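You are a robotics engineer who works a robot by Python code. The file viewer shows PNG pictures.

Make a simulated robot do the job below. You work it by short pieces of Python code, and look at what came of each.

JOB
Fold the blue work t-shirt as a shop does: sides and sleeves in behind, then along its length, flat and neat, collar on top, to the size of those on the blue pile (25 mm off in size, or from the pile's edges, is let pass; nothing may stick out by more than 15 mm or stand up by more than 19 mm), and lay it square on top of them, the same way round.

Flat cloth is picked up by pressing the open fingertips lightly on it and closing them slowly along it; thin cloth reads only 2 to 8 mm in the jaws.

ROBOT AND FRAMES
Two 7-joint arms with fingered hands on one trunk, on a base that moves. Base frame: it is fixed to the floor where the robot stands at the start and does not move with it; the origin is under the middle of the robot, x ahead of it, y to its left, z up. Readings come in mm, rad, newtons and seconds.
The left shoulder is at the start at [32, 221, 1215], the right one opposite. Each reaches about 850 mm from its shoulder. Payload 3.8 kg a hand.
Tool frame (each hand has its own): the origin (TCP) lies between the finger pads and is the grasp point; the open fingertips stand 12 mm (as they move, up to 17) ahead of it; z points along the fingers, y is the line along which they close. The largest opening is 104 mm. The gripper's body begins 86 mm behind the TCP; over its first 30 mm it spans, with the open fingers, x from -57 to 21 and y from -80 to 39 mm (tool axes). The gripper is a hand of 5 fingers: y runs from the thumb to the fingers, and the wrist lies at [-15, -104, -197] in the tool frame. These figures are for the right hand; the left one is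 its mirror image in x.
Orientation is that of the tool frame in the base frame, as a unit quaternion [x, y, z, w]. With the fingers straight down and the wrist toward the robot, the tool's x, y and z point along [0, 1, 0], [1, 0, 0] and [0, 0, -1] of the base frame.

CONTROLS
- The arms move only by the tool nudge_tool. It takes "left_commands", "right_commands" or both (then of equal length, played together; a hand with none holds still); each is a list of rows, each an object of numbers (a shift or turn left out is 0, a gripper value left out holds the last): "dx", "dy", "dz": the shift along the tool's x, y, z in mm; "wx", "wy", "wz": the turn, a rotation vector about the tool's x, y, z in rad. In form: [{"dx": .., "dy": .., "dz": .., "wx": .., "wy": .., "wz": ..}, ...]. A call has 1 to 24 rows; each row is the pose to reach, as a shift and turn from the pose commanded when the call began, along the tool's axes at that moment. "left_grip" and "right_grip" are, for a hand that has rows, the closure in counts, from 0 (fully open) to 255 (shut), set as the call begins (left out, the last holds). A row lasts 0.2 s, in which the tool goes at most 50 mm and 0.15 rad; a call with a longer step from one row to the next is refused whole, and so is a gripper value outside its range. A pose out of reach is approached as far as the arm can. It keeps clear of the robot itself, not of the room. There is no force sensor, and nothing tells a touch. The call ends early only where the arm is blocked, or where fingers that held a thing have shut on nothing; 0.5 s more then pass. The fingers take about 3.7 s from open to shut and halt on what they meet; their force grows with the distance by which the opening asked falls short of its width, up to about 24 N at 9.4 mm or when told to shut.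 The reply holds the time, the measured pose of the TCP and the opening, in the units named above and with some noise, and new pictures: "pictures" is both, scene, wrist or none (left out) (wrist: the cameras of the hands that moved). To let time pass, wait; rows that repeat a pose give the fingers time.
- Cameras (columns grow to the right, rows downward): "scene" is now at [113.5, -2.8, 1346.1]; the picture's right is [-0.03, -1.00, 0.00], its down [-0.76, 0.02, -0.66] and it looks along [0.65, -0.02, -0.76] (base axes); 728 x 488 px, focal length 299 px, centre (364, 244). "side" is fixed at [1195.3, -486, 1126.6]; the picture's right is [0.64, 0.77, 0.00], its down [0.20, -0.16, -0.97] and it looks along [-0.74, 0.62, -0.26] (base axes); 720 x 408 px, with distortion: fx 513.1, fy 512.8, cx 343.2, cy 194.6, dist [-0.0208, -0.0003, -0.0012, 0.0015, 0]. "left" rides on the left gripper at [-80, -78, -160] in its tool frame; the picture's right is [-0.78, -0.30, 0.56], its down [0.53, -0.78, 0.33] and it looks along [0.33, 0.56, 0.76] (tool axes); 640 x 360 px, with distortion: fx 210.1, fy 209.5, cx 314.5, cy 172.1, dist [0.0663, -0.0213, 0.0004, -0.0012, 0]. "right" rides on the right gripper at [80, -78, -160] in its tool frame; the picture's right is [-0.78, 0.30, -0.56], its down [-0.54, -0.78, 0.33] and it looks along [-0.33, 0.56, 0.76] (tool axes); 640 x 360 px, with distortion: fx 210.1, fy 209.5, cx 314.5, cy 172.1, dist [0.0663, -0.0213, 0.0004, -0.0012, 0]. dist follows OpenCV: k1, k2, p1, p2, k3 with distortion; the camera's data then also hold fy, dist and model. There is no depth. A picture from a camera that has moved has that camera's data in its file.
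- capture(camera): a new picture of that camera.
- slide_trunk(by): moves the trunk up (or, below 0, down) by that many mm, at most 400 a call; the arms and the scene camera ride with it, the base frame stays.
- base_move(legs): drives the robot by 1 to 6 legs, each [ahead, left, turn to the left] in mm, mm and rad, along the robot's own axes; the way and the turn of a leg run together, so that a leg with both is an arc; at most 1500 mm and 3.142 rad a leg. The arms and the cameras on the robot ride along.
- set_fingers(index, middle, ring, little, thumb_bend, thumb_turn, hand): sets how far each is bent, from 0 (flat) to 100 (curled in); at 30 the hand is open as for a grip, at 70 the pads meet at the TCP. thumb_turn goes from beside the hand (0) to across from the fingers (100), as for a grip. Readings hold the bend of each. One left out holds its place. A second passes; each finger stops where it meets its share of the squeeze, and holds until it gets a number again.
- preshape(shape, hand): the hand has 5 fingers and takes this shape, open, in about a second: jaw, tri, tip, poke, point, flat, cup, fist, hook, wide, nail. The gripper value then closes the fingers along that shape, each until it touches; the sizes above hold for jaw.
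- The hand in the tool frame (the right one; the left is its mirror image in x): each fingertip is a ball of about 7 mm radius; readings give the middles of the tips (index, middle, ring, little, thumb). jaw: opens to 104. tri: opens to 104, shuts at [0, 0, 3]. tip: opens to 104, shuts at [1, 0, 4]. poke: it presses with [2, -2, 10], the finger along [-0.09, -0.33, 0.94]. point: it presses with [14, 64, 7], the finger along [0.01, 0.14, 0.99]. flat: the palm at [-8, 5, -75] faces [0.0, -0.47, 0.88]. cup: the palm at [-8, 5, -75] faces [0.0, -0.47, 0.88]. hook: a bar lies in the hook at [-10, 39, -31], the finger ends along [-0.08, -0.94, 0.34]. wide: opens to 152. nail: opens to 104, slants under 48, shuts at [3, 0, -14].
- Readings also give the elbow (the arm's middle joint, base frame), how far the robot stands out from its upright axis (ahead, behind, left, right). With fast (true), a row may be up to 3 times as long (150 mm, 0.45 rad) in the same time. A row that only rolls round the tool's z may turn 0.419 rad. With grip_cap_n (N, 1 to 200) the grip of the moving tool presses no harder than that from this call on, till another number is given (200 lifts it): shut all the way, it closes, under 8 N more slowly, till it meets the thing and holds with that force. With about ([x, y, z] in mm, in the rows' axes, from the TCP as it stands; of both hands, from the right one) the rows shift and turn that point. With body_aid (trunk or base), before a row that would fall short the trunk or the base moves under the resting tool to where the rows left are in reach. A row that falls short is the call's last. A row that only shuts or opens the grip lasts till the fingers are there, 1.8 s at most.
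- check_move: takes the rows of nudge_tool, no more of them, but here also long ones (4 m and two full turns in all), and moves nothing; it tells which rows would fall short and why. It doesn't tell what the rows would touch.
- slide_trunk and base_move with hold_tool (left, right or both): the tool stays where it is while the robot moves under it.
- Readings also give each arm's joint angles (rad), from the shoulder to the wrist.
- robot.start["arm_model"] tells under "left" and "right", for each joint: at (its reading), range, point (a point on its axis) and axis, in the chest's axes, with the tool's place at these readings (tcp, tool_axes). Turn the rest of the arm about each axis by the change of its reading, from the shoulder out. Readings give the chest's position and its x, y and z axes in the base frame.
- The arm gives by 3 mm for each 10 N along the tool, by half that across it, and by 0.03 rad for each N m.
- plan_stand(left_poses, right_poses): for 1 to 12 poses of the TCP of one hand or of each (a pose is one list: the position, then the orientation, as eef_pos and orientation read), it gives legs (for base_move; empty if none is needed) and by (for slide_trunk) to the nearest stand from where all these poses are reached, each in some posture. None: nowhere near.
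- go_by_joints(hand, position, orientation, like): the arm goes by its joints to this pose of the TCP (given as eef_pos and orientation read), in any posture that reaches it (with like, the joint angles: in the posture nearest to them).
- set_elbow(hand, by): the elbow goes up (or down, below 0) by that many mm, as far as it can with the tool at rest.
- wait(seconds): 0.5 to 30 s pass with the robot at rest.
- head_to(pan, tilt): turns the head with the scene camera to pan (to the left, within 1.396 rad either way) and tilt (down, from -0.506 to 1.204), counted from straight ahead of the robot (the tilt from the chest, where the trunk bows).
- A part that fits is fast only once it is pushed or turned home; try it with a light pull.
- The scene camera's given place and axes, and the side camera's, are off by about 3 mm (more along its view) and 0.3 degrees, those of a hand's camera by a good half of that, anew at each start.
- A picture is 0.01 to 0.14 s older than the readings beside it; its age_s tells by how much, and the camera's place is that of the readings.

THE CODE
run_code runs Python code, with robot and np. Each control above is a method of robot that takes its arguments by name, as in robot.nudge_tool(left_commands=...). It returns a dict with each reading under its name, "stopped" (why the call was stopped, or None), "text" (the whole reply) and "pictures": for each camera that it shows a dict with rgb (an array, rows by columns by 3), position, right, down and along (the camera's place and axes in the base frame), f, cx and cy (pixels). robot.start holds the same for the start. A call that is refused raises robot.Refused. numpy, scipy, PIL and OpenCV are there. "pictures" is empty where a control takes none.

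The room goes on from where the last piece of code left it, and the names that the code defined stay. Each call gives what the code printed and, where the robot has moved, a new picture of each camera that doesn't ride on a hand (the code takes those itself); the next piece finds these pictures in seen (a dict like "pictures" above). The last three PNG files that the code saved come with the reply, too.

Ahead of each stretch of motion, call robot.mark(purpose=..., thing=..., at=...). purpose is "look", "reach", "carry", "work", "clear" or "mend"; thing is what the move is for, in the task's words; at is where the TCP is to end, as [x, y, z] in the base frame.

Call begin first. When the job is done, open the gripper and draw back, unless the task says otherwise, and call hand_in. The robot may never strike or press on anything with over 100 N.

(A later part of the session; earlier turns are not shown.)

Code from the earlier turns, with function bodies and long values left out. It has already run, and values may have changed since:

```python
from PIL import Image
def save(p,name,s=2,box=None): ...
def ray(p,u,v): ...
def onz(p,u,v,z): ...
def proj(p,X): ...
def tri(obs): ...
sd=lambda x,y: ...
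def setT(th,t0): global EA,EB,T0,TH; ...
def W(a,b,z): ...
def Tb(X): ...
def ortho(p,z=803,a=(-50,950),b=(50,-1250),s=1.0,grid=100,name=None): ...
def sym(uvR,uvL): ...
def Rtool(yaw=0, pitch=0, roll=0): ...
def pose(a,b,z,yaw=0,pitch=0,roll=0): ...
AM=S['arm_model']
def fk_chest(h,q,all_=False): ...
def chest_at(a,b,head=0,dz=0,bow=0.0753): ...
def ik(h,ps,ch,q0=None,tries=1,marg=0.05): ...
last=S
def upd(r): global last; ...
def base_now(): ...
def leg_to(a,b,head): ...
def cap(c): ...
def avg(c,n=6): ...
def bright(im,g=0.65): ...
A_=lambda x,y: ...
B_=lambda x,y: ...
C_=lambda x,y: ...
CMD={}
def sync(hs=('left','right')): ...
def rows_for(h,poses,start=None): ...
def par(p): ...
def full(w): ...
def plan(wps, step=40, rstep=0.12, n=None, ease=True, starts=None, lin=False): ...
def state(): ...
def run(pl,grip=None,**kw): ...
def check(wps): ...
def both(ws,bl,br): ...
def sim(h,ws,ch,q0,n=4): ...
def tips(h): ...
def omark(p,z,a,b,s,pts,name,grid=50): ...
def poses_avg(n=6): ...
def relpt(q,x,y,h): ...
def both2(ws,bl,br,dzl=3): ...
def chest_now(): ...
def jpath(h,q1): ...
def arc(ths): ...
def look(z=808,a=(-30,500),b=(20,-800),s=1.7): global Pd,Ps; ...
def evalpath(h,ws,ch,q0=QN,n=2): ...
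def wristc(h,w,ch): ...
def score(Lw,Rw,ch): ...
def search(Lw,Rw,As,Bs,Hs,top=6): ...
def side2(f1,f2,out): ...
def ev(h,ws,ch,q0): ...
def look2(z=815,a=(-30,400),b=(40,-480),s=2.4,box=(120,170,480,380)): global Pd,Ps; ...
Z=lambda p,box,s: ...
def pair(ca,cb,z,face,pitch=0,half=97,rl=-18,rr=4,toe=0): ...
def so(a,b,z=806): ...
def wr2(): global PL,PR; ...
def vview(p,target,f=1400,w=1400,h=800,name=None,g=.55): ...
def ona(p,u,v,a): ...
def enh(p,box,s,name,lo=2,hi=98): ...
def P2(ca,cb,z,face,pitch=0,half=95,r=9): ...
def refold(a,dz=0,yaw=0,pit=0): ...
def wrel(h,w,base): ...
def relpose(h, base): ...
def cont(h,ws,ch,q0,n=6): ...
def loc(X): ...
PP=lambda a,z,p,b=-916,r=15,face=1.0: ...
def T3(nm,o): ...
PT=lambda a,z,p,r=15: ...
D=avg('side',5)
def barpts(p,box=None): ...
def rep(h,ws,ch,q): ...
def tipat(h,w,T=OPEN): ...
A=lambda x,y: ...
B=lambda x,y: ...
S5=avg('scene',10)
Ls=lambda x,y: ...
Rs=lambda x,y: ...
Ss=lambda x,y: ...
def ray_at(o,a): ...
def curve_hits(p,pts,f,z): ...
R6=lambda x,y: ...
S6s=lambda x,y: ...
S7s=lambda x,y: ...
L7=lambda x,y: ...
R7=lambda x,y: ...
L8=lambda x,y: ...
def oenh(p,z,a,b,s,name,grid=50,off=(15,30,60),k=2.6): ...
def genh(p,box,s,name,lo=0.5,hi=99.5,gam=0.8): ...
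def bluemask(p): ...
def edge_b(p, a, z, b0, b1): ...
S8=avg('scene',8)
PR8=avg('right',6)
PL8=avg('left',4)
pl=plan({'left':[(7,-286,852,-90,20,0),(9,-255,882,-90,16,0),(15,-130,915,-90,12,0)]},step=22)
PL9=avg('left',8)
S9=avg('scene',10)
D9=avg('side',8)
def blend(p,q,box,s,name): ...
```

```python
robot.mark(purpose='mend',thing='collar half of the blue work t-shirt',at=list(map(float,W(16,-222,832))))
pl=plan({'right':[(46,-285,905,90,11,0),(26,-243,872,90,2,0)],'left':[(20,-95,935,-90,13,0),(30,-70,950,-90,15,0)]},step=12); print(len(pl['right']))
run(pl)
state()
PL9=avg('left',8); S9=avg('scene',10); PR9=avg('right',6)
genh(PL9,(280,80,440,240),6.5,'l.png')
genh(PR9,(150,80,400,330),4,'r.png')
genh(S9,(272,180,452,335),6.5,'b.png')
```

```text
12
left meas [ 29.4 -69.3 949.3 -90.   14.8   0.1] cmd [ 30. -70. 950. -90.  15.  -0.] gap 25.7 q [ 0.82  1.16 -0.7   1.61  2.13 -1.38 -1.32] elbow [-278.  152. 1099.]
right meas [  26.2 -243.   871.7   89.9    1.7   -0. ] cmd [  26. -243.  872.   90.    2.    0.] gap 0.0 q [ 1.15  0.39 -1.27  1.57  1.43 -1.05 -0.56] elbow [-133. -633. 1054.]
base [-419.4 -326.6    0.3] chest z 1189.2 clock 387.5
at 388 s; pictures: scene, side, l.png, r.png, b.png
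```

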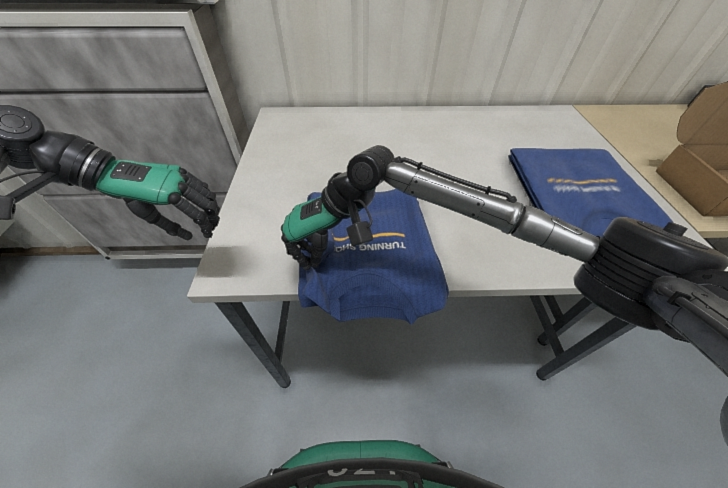

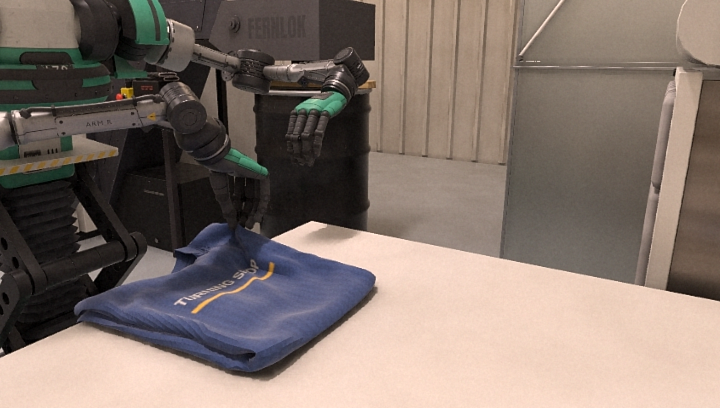

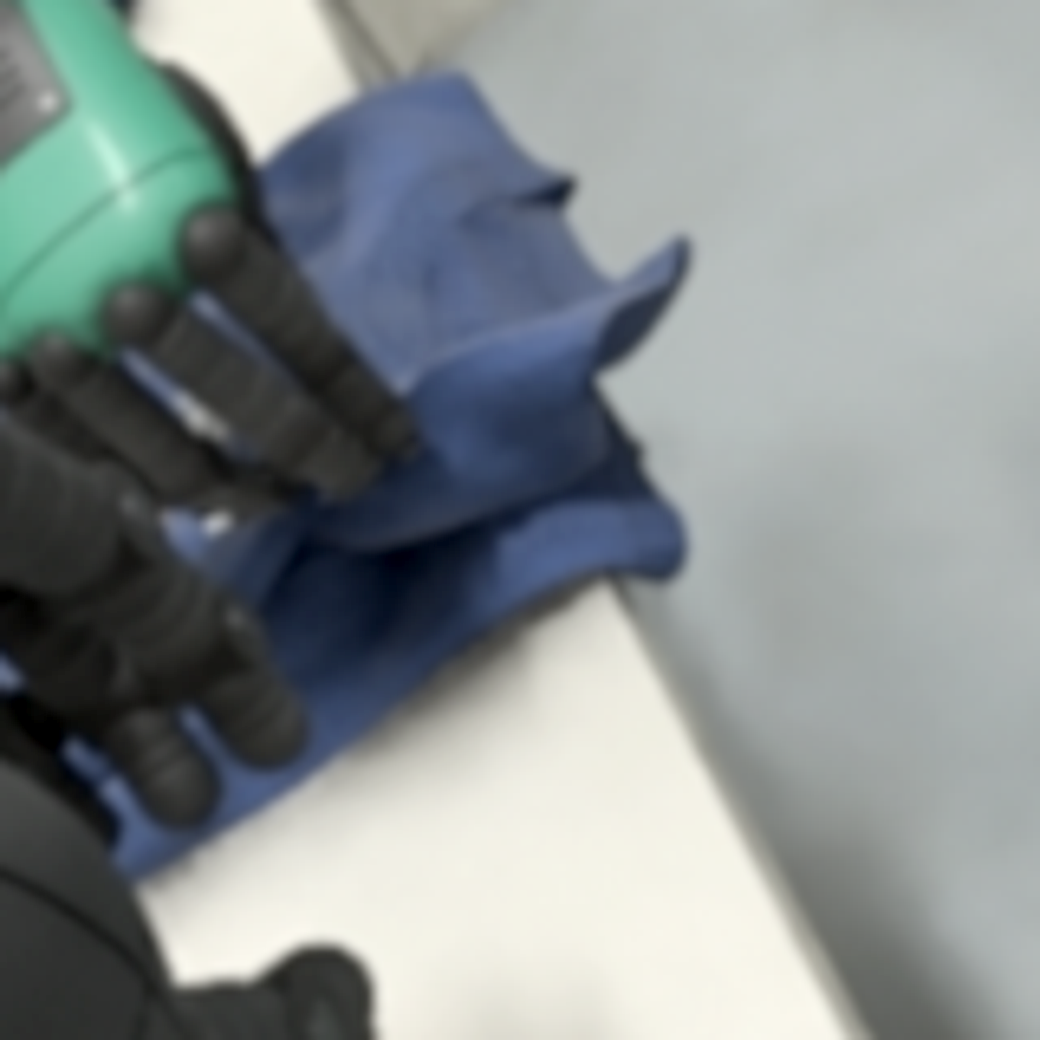

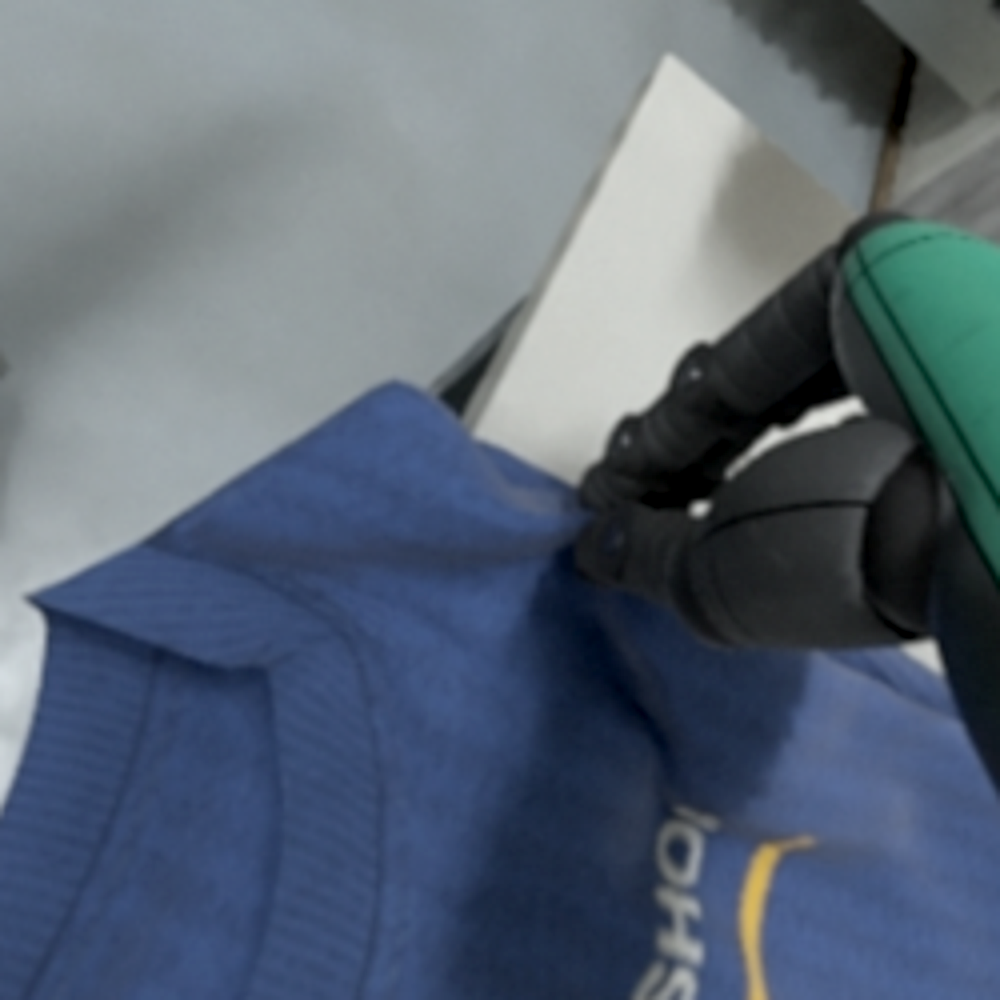

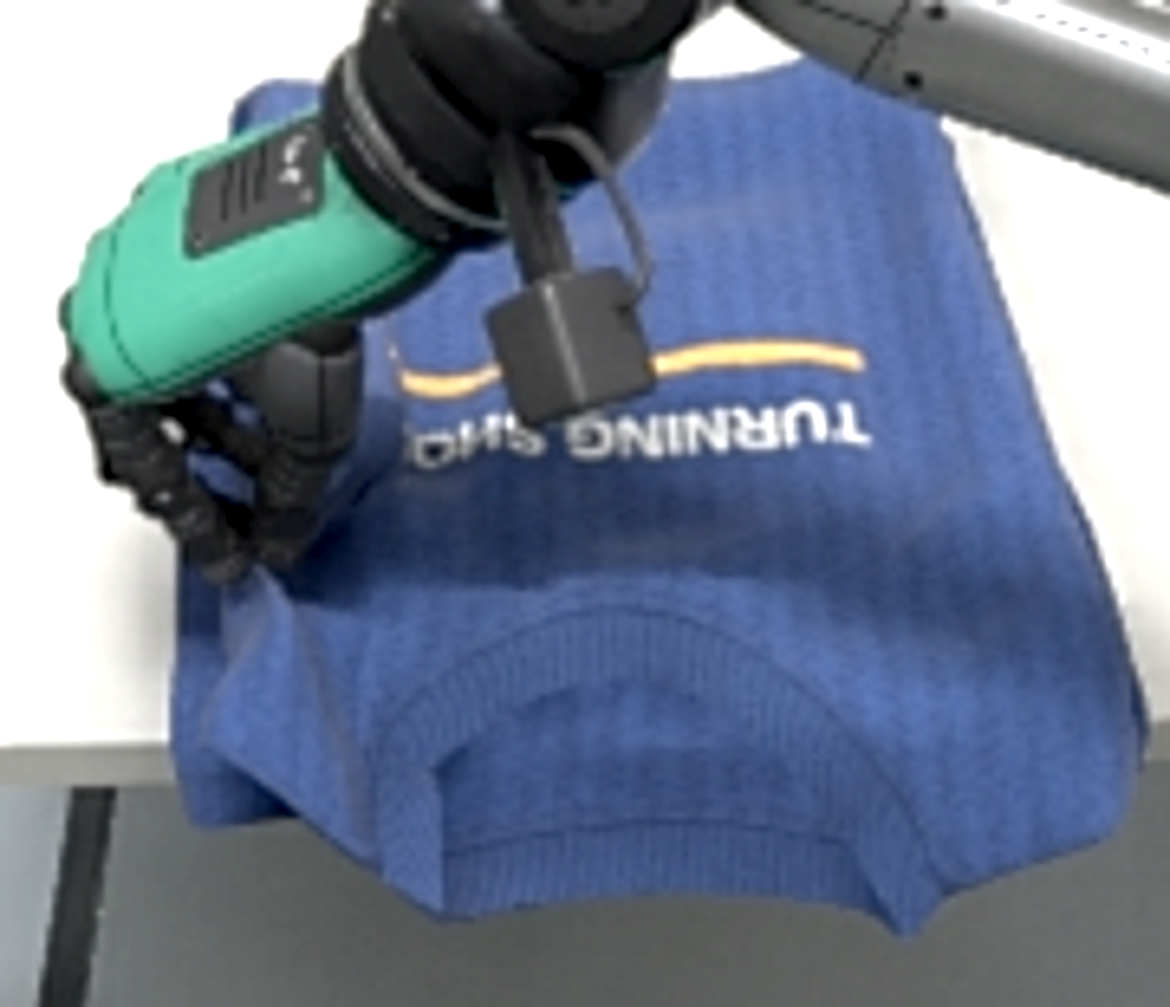

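```python
pl=plan({'right':[(19,-227,850,90,-3,0),(16,-222,836,90,-6,0)]},step=9); print(len(pl['right']))
run(pl)
state()
PL9=avg('left',8); S9=avg('scene',10); PR9=avg('right',6)
genh(PL9,(280,80,440,240),6.5,'l.png')
genh(PR9,(150,80,400,330),4,'r.png')
genh(S9,(272,180,452,335),6.5,'b.png')
```

```text
7
left meas [ 29.4 -69.3 949.3 -90.   14.8   0.1] cmd [ 30. -70. 950. -90.  15.  -0.] gap 25.7 q [ 0.82  1.16 -0.7   1.61  2.13 -1.38 -1.32] elbow [-278.  152. 1099.]
right meas [  15.5 -222.2  836.2   90.    -6.2    0.2] cmd [  16. -222.  836.   90.   -6.    0.] gap 0.0 q [ 1.17  0.26 -1.36  1.47  1.32 -1.1  -0.47] elbow [-124. -595. 1052.]
base [-419.4 -326.6    0.3] chest z 1189.2 clock 389.8
at 403 s; pictures: scene, side, l.png, r.png, b.png
```

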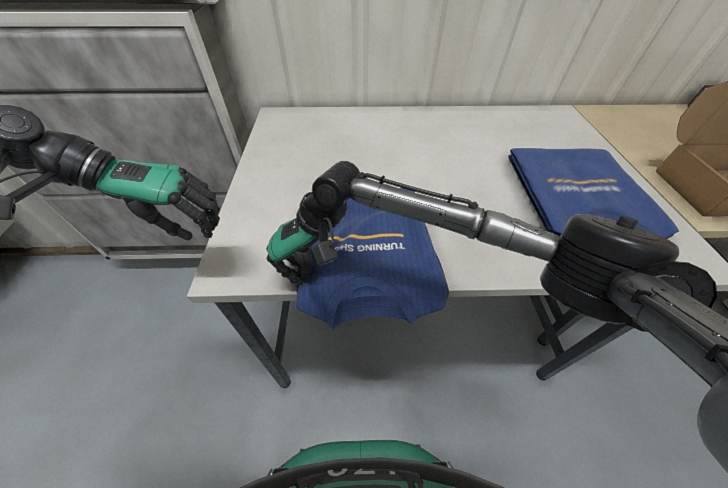

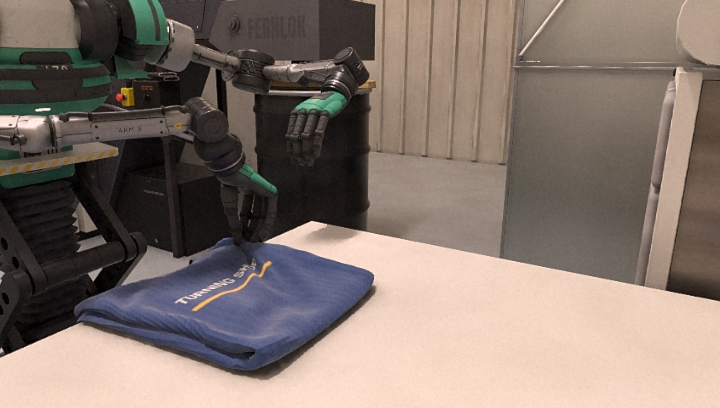

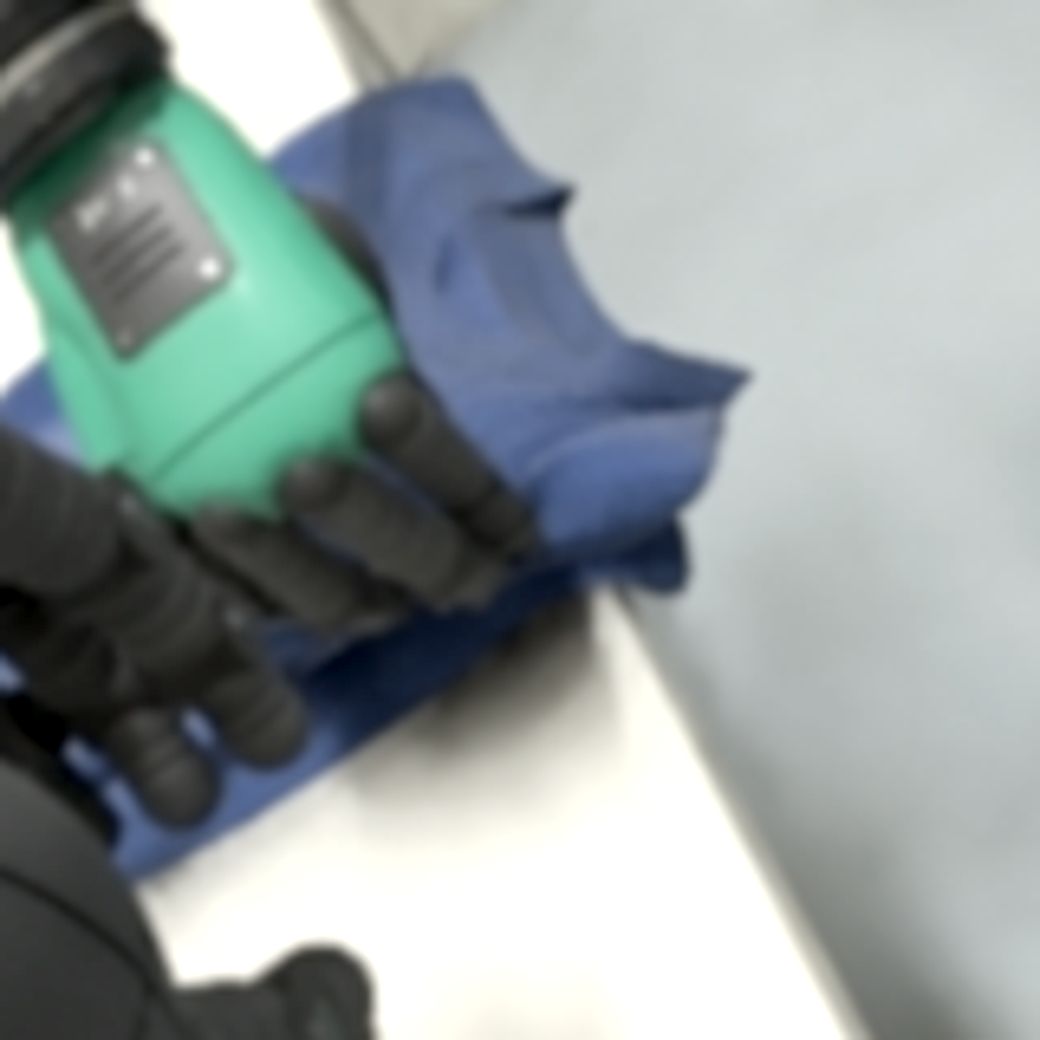

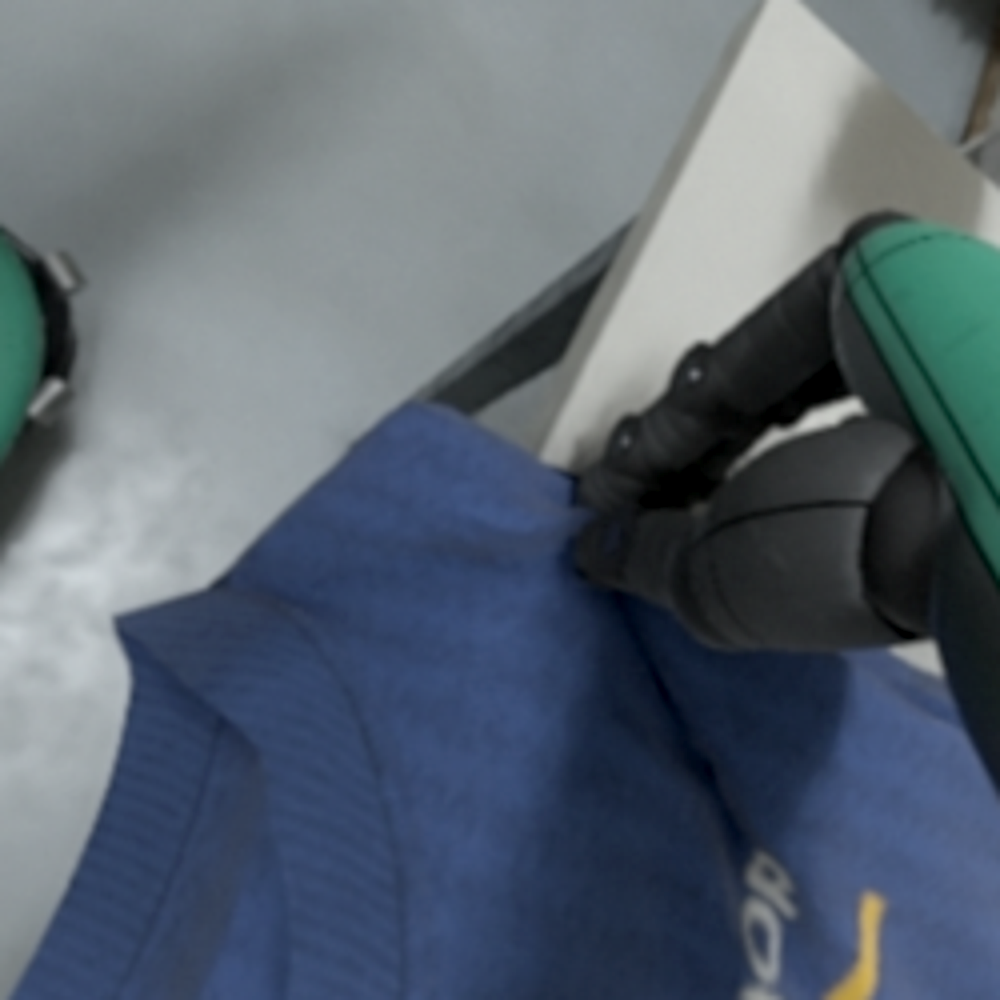

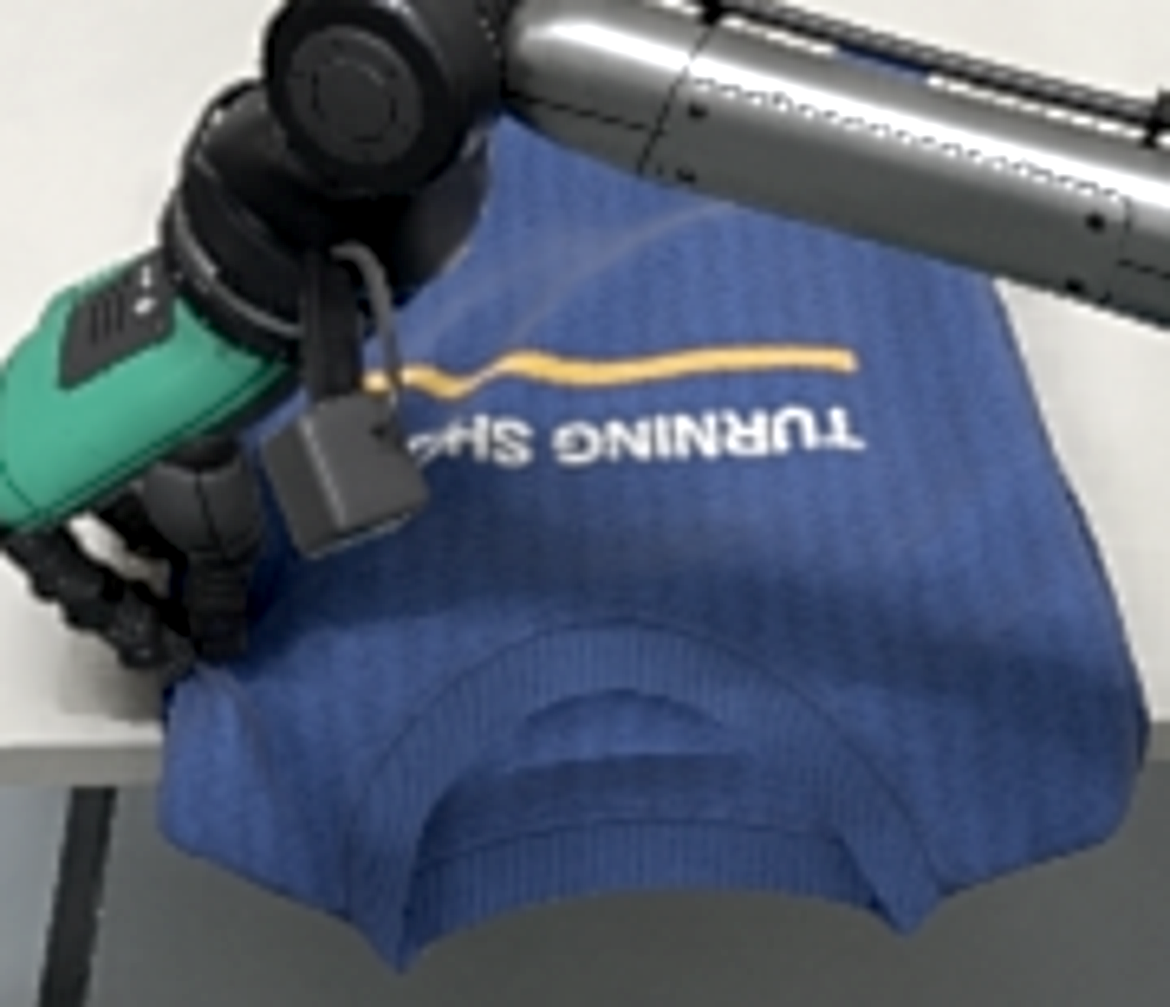

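```python
Rw=[(19,-224,856,90,-4,0),(15,-270,905,78,3,2),(-10,-440,945,35,18,10),(-40,-570,945,0,30,14)]
Lw=[(29,-70,950,-89,15,0),(20,-75,950,-76,17,-2),(-10,-100,948,-35,24,-9),(-40,-125,945,0,30,-14)]
check({'left':Lw,'right':Rw})
robot.mark(purpose='clear',thing='blue work t-shirt',at=list(map(float,W(*Rw[-1][:3]))))
pl=plan({'right':[(18,-224,838,90,-6,0)]},n=5,ease=False)
run(pl,grip=180)
pl=plan({'left':Lw,'right':Rw},step=30,rstep=0.12); print(len(pl['left']))
run(pl,grip={'left':110,'right':110})
state()
S10=avg('scene',10); D10=avg('side',8); PL10=avg('left',6); PR10=avg('right',6)
omark(S10,822,(-100,320),(-160,-550),2.6,[],'o.png',50)
V=vview(D10,W(130,-350,815),f=2200,w=1500,h=750,name='v.png')
wr=Image.new('RGB',(1600,900)); 
wr=Image.new('RGB',(1280,1440)); wr.paste(Image.fromarray(bright(PL10['rgb'])).resize((1280,720),Image.LANCZOS),(0,0)); wr.paste(Image.fromarray(bright(PR10['rgb'])).resize((1280,720),Image.LANCZOS),(0,720)); wr.save('w.png')
```

```text
left hand would fall short: row 4 (row 4: joint 4 at its end (1 is at the shoulder); short by 19.0 mm and 0.262 rad; the last pose is in reach with the trunk moved by 50.0 mm; with body_aid the robot looks for a place from which the rows are in reach)
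right hand would fall short: row 4 (row 4: joint 4 at its end (1 is at the shoulder); short by 80.0 mm and 0.367 rad; the last pose is in reach with the trunk moved by 50.0 mm; with body_aid the robot looks for a place from which the rows are in reach)
left fingertips at the last pose, as now bent (base frame): [[388.0, -10.0, 953.0], [384.0, 6.0, 948.0], [379.0, 23.0, 949.0], [372.0, 39.0, 957.0], [352.0, -15.0, 932.0]]
right fingertips at the last pose, as now bent (base frame): [[509.0, -422.0, 945.0], [515.0, -435.0, 941.0], [517.0, -456.0, 940.0], [521.0, -475.0, 947.0], [501.0, -431.0, 939.0]]
17
left meas [ -25.5 -112.3  945.7  -15.4   27.4  -12.2] cmd [ -40. -125.  945.    0.   30.  -14.] gap 57.7 q [ 0.38  1.86 -0.88  2.51  2.57  0.39 -0.92] elbow [-382.  179. 1250.]
right meas [ -20.7 -498.2  944.9   19.9   23.4   11.8] cmd [ -40. -570.  945.   -0.   30.   14.] gap 57.3 q [ 0.58  1.65 -0.95  2.51  0.17 -0.42  1.44] elbow [-365. -843. 1191.]
base [-419.4 -326.6    0.3] chest z 1189.2 clock 411.9
at 412 s; pictures: scene, side, o.png, v.png, w.png
```

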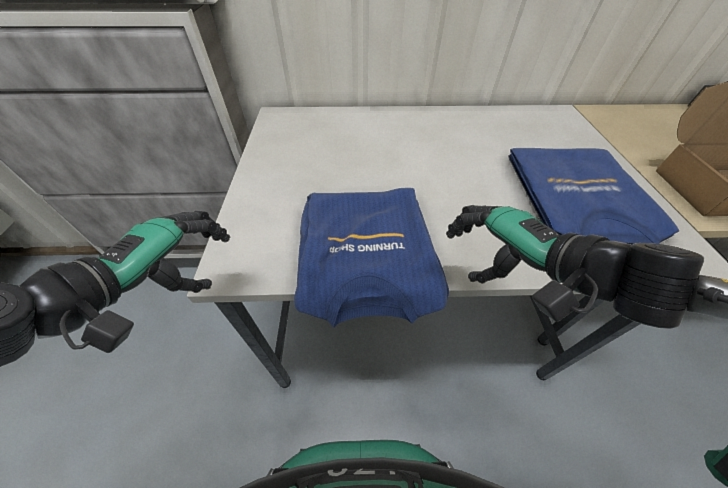

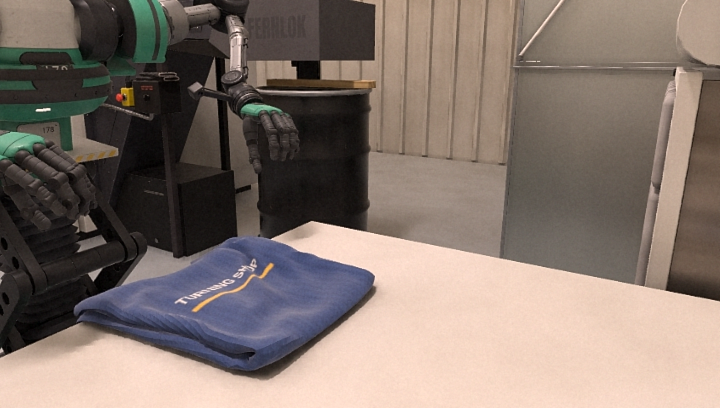

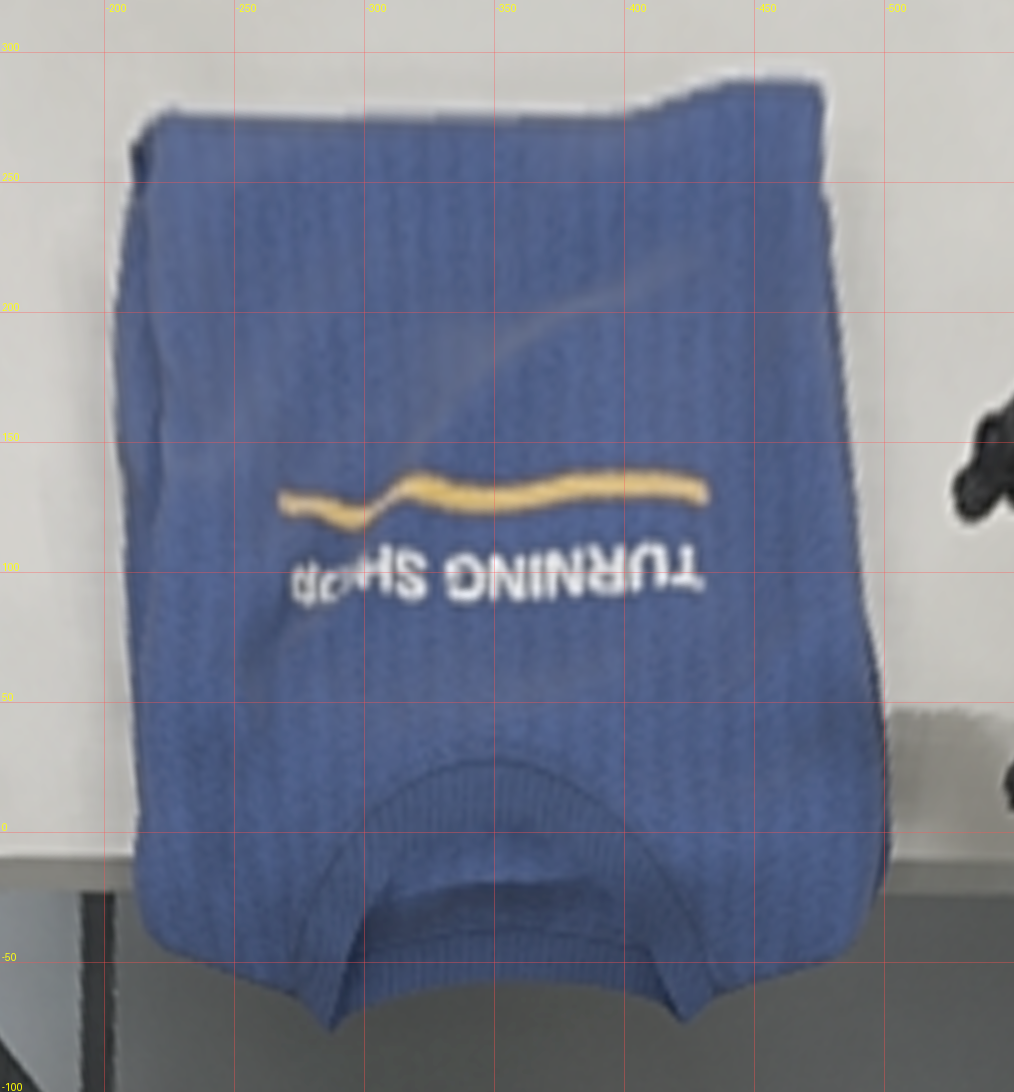

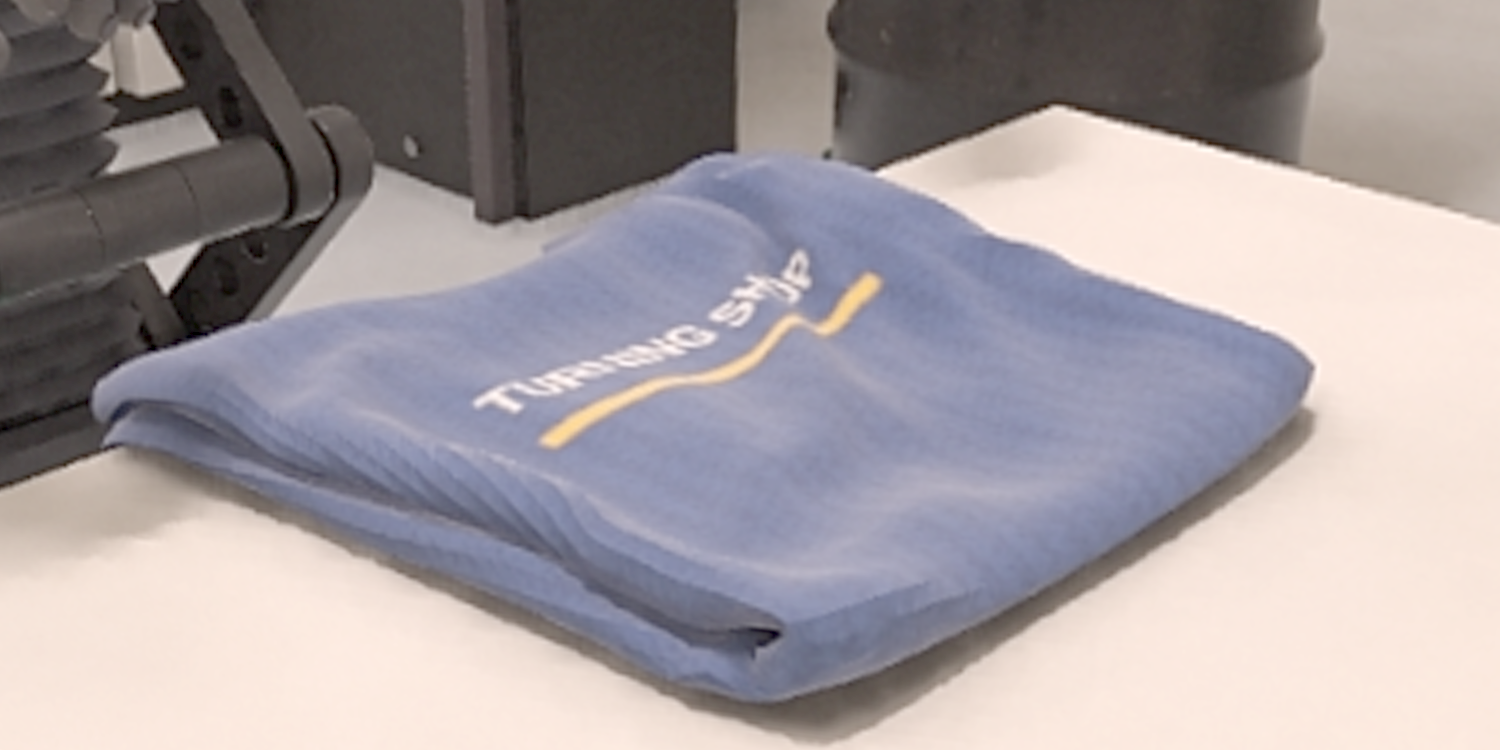

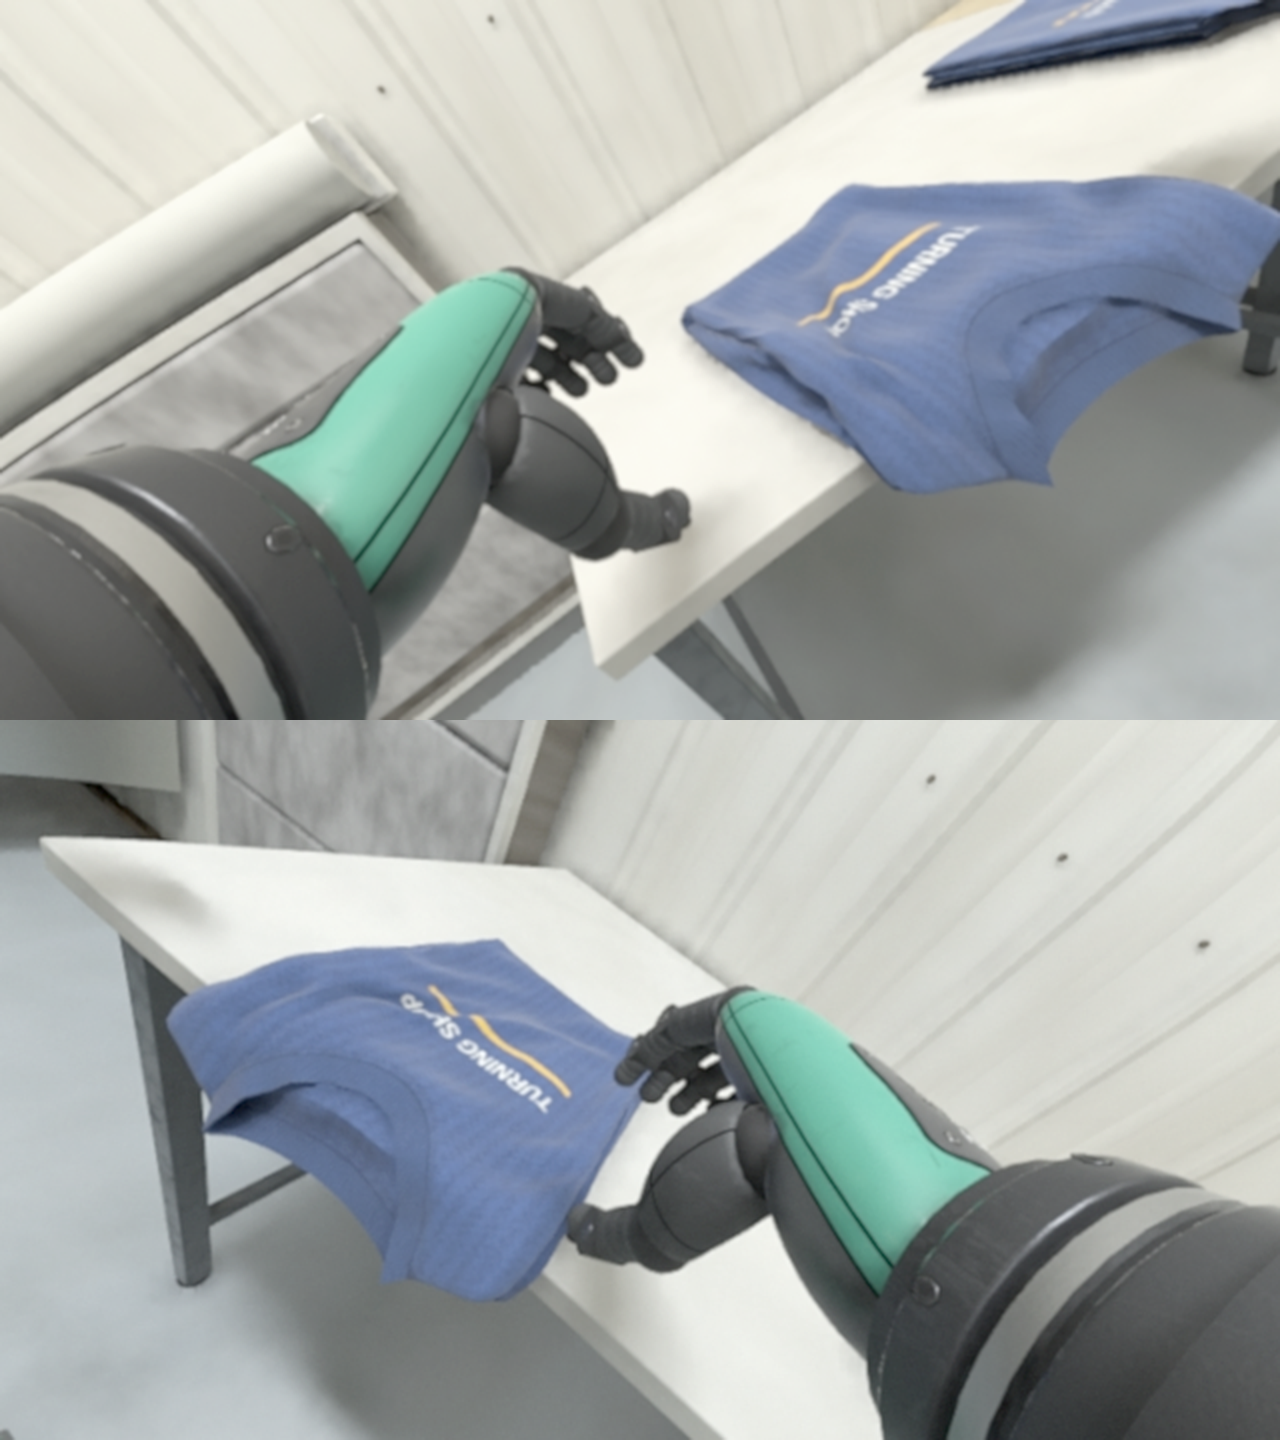

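```python
sync(); state()
print(last['trunk travel left (down, up)'], last['stands out'], last['chest position'], last['chest axes'])
q0={h:np.array(last[h+'_joint angles']) for h in ['left','right']}
cur={h:tuple(par(CMD[h])) for h in q0}
def OP(a,z,p,cb=-355,half=95,r=12,face=0,ca=None):
    f=np.radians(face)
    return ((a-half*np.sin(f),cb+half*np.cos(f),z,face,p,-r),(a+half*np.sin(f),cb-half*np.cos(f),z,face,p,r))
def repq(h,ws,ch,q):
    e,Q=cont(h,ws,ch,q); Q=np.array(Q); rg=np.array(AM[h]['range']); M=np.minimum(Q-rg[:,0],rg[:,1]-Q); i,j=np.unravel_index(np.argmin(M),M.shape)
    return f'e{e:.0f} m{M.min():.2f} j{j+1}@{i}',Q
for (ba,dz) in [(-540,-30),(-600,-30),(-660,-30),(-600,-130),(-660,-130)]:
  for P in (65,80):
    ch=chest_at(ba,-355,0,dz)
    seq=[OP(-90,880,45),OP(-70,790,P),OP(-9,800,P),OP(-5,830,P),OP(40,980,55),OP(90,1130,48)]
    out=[]
    for k,h in enumerate(('left','right')):
        s,Q=repq(h,[cur[h]]+[w[k] for w in seq],ch,q0[h]); out.append((s,np.round(Q[17],2).tolist(),np.round(Q[-1],2).tolist()))
    print(ba,dz,P); print('  ',out[0]); print('  ',out[1])
```

```text
left meas [ -25.5 -112.3  945.7  -15.4   27.4  -12.2] cmd [ -25.5 -112.3  945.7  -15.4   27.4  -12.2] gap 57.7 q [ 0.38  1.86 -0.88  2.51  2.57  0.39 -0.92] elbow [-382.  179. 1250.]
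right meas [ -20.7 -498.2  944.9   19.9   23.4   11.8] cmd [ -20.7 -498.2  944.9   19.9   23.4   11.8] gap 57.3 q [ 0.58  1.65 -0.95  2.51  0.17 -0.42  1.44] elbow [-365. -843. 1191.]
base [-419.4 -326.6    0.3] chest z 1189.2 clock 411.9
[-261.0, 195.0] [460.0, 390.0, 580.0, 580.0] [68.6, -320.7, 1189.2] [[0.9456, 0.309, -0.102], [-0.3107, 0.9505, -0.0001], [0.0969, 0.0318, 0.9948]]
-540 -30 65
   ('e30 m0.05 j5@33', [1.19, 0.5, -2.31, 1.53, 2.21, 1.58, -0.56], [0.52, -0.26, -0.18, 1.96, 2.81, 0.94, -2.95])
   ('e0 m0.25 j4@4', [0.35, 0.61, -1.12, 1.53, -1.67, -0.96, 2.4], [1.07, 0.75, -0.92, 1.97, 0.06, -0.95, 1.21])
-540 -30 80
   ('e30 m0.05 j5@33', [1.06, 0.37, -2.31, 1.22, 2.08, 1.77, -0.49], [0.52, -0.26, -0.18, 1.96, 2.81, 0.94, -2.95])
   ('e0 m0.25 j4@4', [0.42, 0.49, -1.21, 1.23, -1.93, -1.24, 2.62], [1.09, 0.76, -0.95, 1.97, 0.06, -0.95, 1.23])
-600 -30 65
   ('e33 m0.05 j5@0', [1.2, 0.43, -2.26, 1.33, 2.24, 1.44, -0.48], [2.27, 0.54, -2.52, 1.68, 2.81, 0.69, -0.41])
   ('e0 m0.44 j4@5', [0.41, 0.48, -1.02, 1.33, -1.76, -0.83, 2.5], [1.15, 0.64, -0.96, 1.71, 0.08, -0.82, 1.16])
-600 -30 80
   ('e33 m0.05 j5@0', [1.04, 0.28, -2.26, 0.98, 2.11, 1.63, -0.37], [2.27, 0.54, -2.52, 1.68, 2.81, 0.69, -0.41])
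   ('e0 m0.23 j7@18', [0.51, 0.35, -1.14, 0.98, -2.0, -1.17, 2.75], [1.18, 0.65, -0.99, 1.71, 0.09, -0.82, 1.19])
-660 -30 65
   ('e27 m0.05 j5@0', [1.14, 0.36, -2.13, 1.06, 2.19, 1.26, -0.4], [2.18, 0.39, -2.52, 1.37, 2.81, 0.54, -0.3])
   ('e0 m0.29 j7@18', [0.49, 0.31, -0.85, 1.06, -2.01, -0.71, 2.69], [1.22, 0.49, -0.94, 1.41, 0.11, -0.67, 1.07])
-660 -30 80
   ('e27 m0.05 j5@0', [0.96, 0.13, -2.15, 0.55, 2.06, 1.43, -0.18], [2.18, 0.39, -2.52, 1.37, 2.81, 0.54, -0.3])
   ('e2 m0.05 j7@17', [0.69, 0.15, -1.19, 0.55, -2.02, -1.19, 2.95], [1.61, 0.61, -1.54, 1.41, 0.11, -0.63, 1.59])
-600 -130 65
   ('e84 m0.05 j2@4', [-1.1, 2.52, 0.43, 2.02, 2.55, 1.18, -0.46], [-0.72, 2.52, 0.69, 1.66, 2.81, 0.48, -0.43])
   ('e0 m0.23 j4@6', [0.45, 0.65, -0.98, 1.7, -1.4, -0.77, 2.15], [1.38, 0.62, -0.95, 1.67, 0.32, -0.92, 1.03])
-600 -130 80
   ('e115 m0.05 j2@4', [-1.1, 2.52, 0.38, 2.01, 2.39, 1.31, -0.46], [-0.72, 2.52, 0.69, 1.66, 2.81, 0.48, -0.43])
   ('e0 m0.23 j4@6', [0.52, 0.58, -1.11, 1.47, -1.78, -1.02, 2.46], [1.41, 0.63, -0.99, 1.67, 0.33, -0.91, 1.06])
-660 -130 65
   ('e36 m0.05 j3@1', [1.12, 0.63, -1.75, 1.48, 2.1, 1.07, -0.73], [2.34, 0.39, -2.52, 1.3, 2.81, 0.32, -0.24])
   ('e0 m0.43 j4@6', [0.48, 0.47, -0.82, 1.48, -1.56, -0.58, 2.23], [1.46, 0.49, -0.99, 1.36, 0.35, -0.76, 0.96])
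-660 -130 80
   ('e36 m0.05 j3@1', [1.06, 0.5, -1.81, 1.22, 1.85, 1.3, -0.54], [2.34, 0.39, -2.52, 1.3, 2.81, 0.32, -0.24])
   ('e0 m0.37 j7@18', [0.6, 0.43, -1.02, 1.22, -1.9, -0.92, 2.61], [1.46, 0.5, -1.0, 1.36, 0.36, -0.76, 0.97])
at 412 s; pictures: none, as the robot has not moved
```

```python
robot.mark(purpose='reach',thing='collar end of the blue work t-shirt',at=list(map(float,W(-9,-355,805))))
lg=leg_to(-570,-355,0); print(lg)
r=upd(robot.base_move(legs=[lg])); print(last['stopped'])
sync(); state()
S11=avg('scene',10); PL11=avg('left',8); PR11=avg('right',8)
genh(S11,(280,140,450,290),7,'b.png')
save(dict(rgb=bright(PL11['rgb'])),'l.png',2.2); save(dict(rgb=bright(PR11['rgb'])),'r.png',2.2)
```

```text
[-150.62439907511367, -28.06752980557231, -0.004840734641020694]
None
left meas [-174.3 -141.6  945.4  -15.8   27.3  -12.1] cmd [-174.3 -141.6  945.4  -15.8   27.3  -12.1] gap 57.7 q [ 0.38  1.86 -0.88  2.51  2.57  0.38 -0.92] elbow [-530.  151. 1249.]
right meas [-171.  -527.   944.7   19.7   23.3   11.7] cmd [-171.  -527.   944.7   19.7   23.3   11.7] gap 57.3 q [ 0.58  1.64 -0.95  2.51  0.17 -0.42  1.44] elbow [-517. -871. 1191.]
base [-572.5 -358.2   -0.1] chest z 1189.1 clock 413.9
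at 414 s; pictures: scene, side, b.png, l.png, r.png
```

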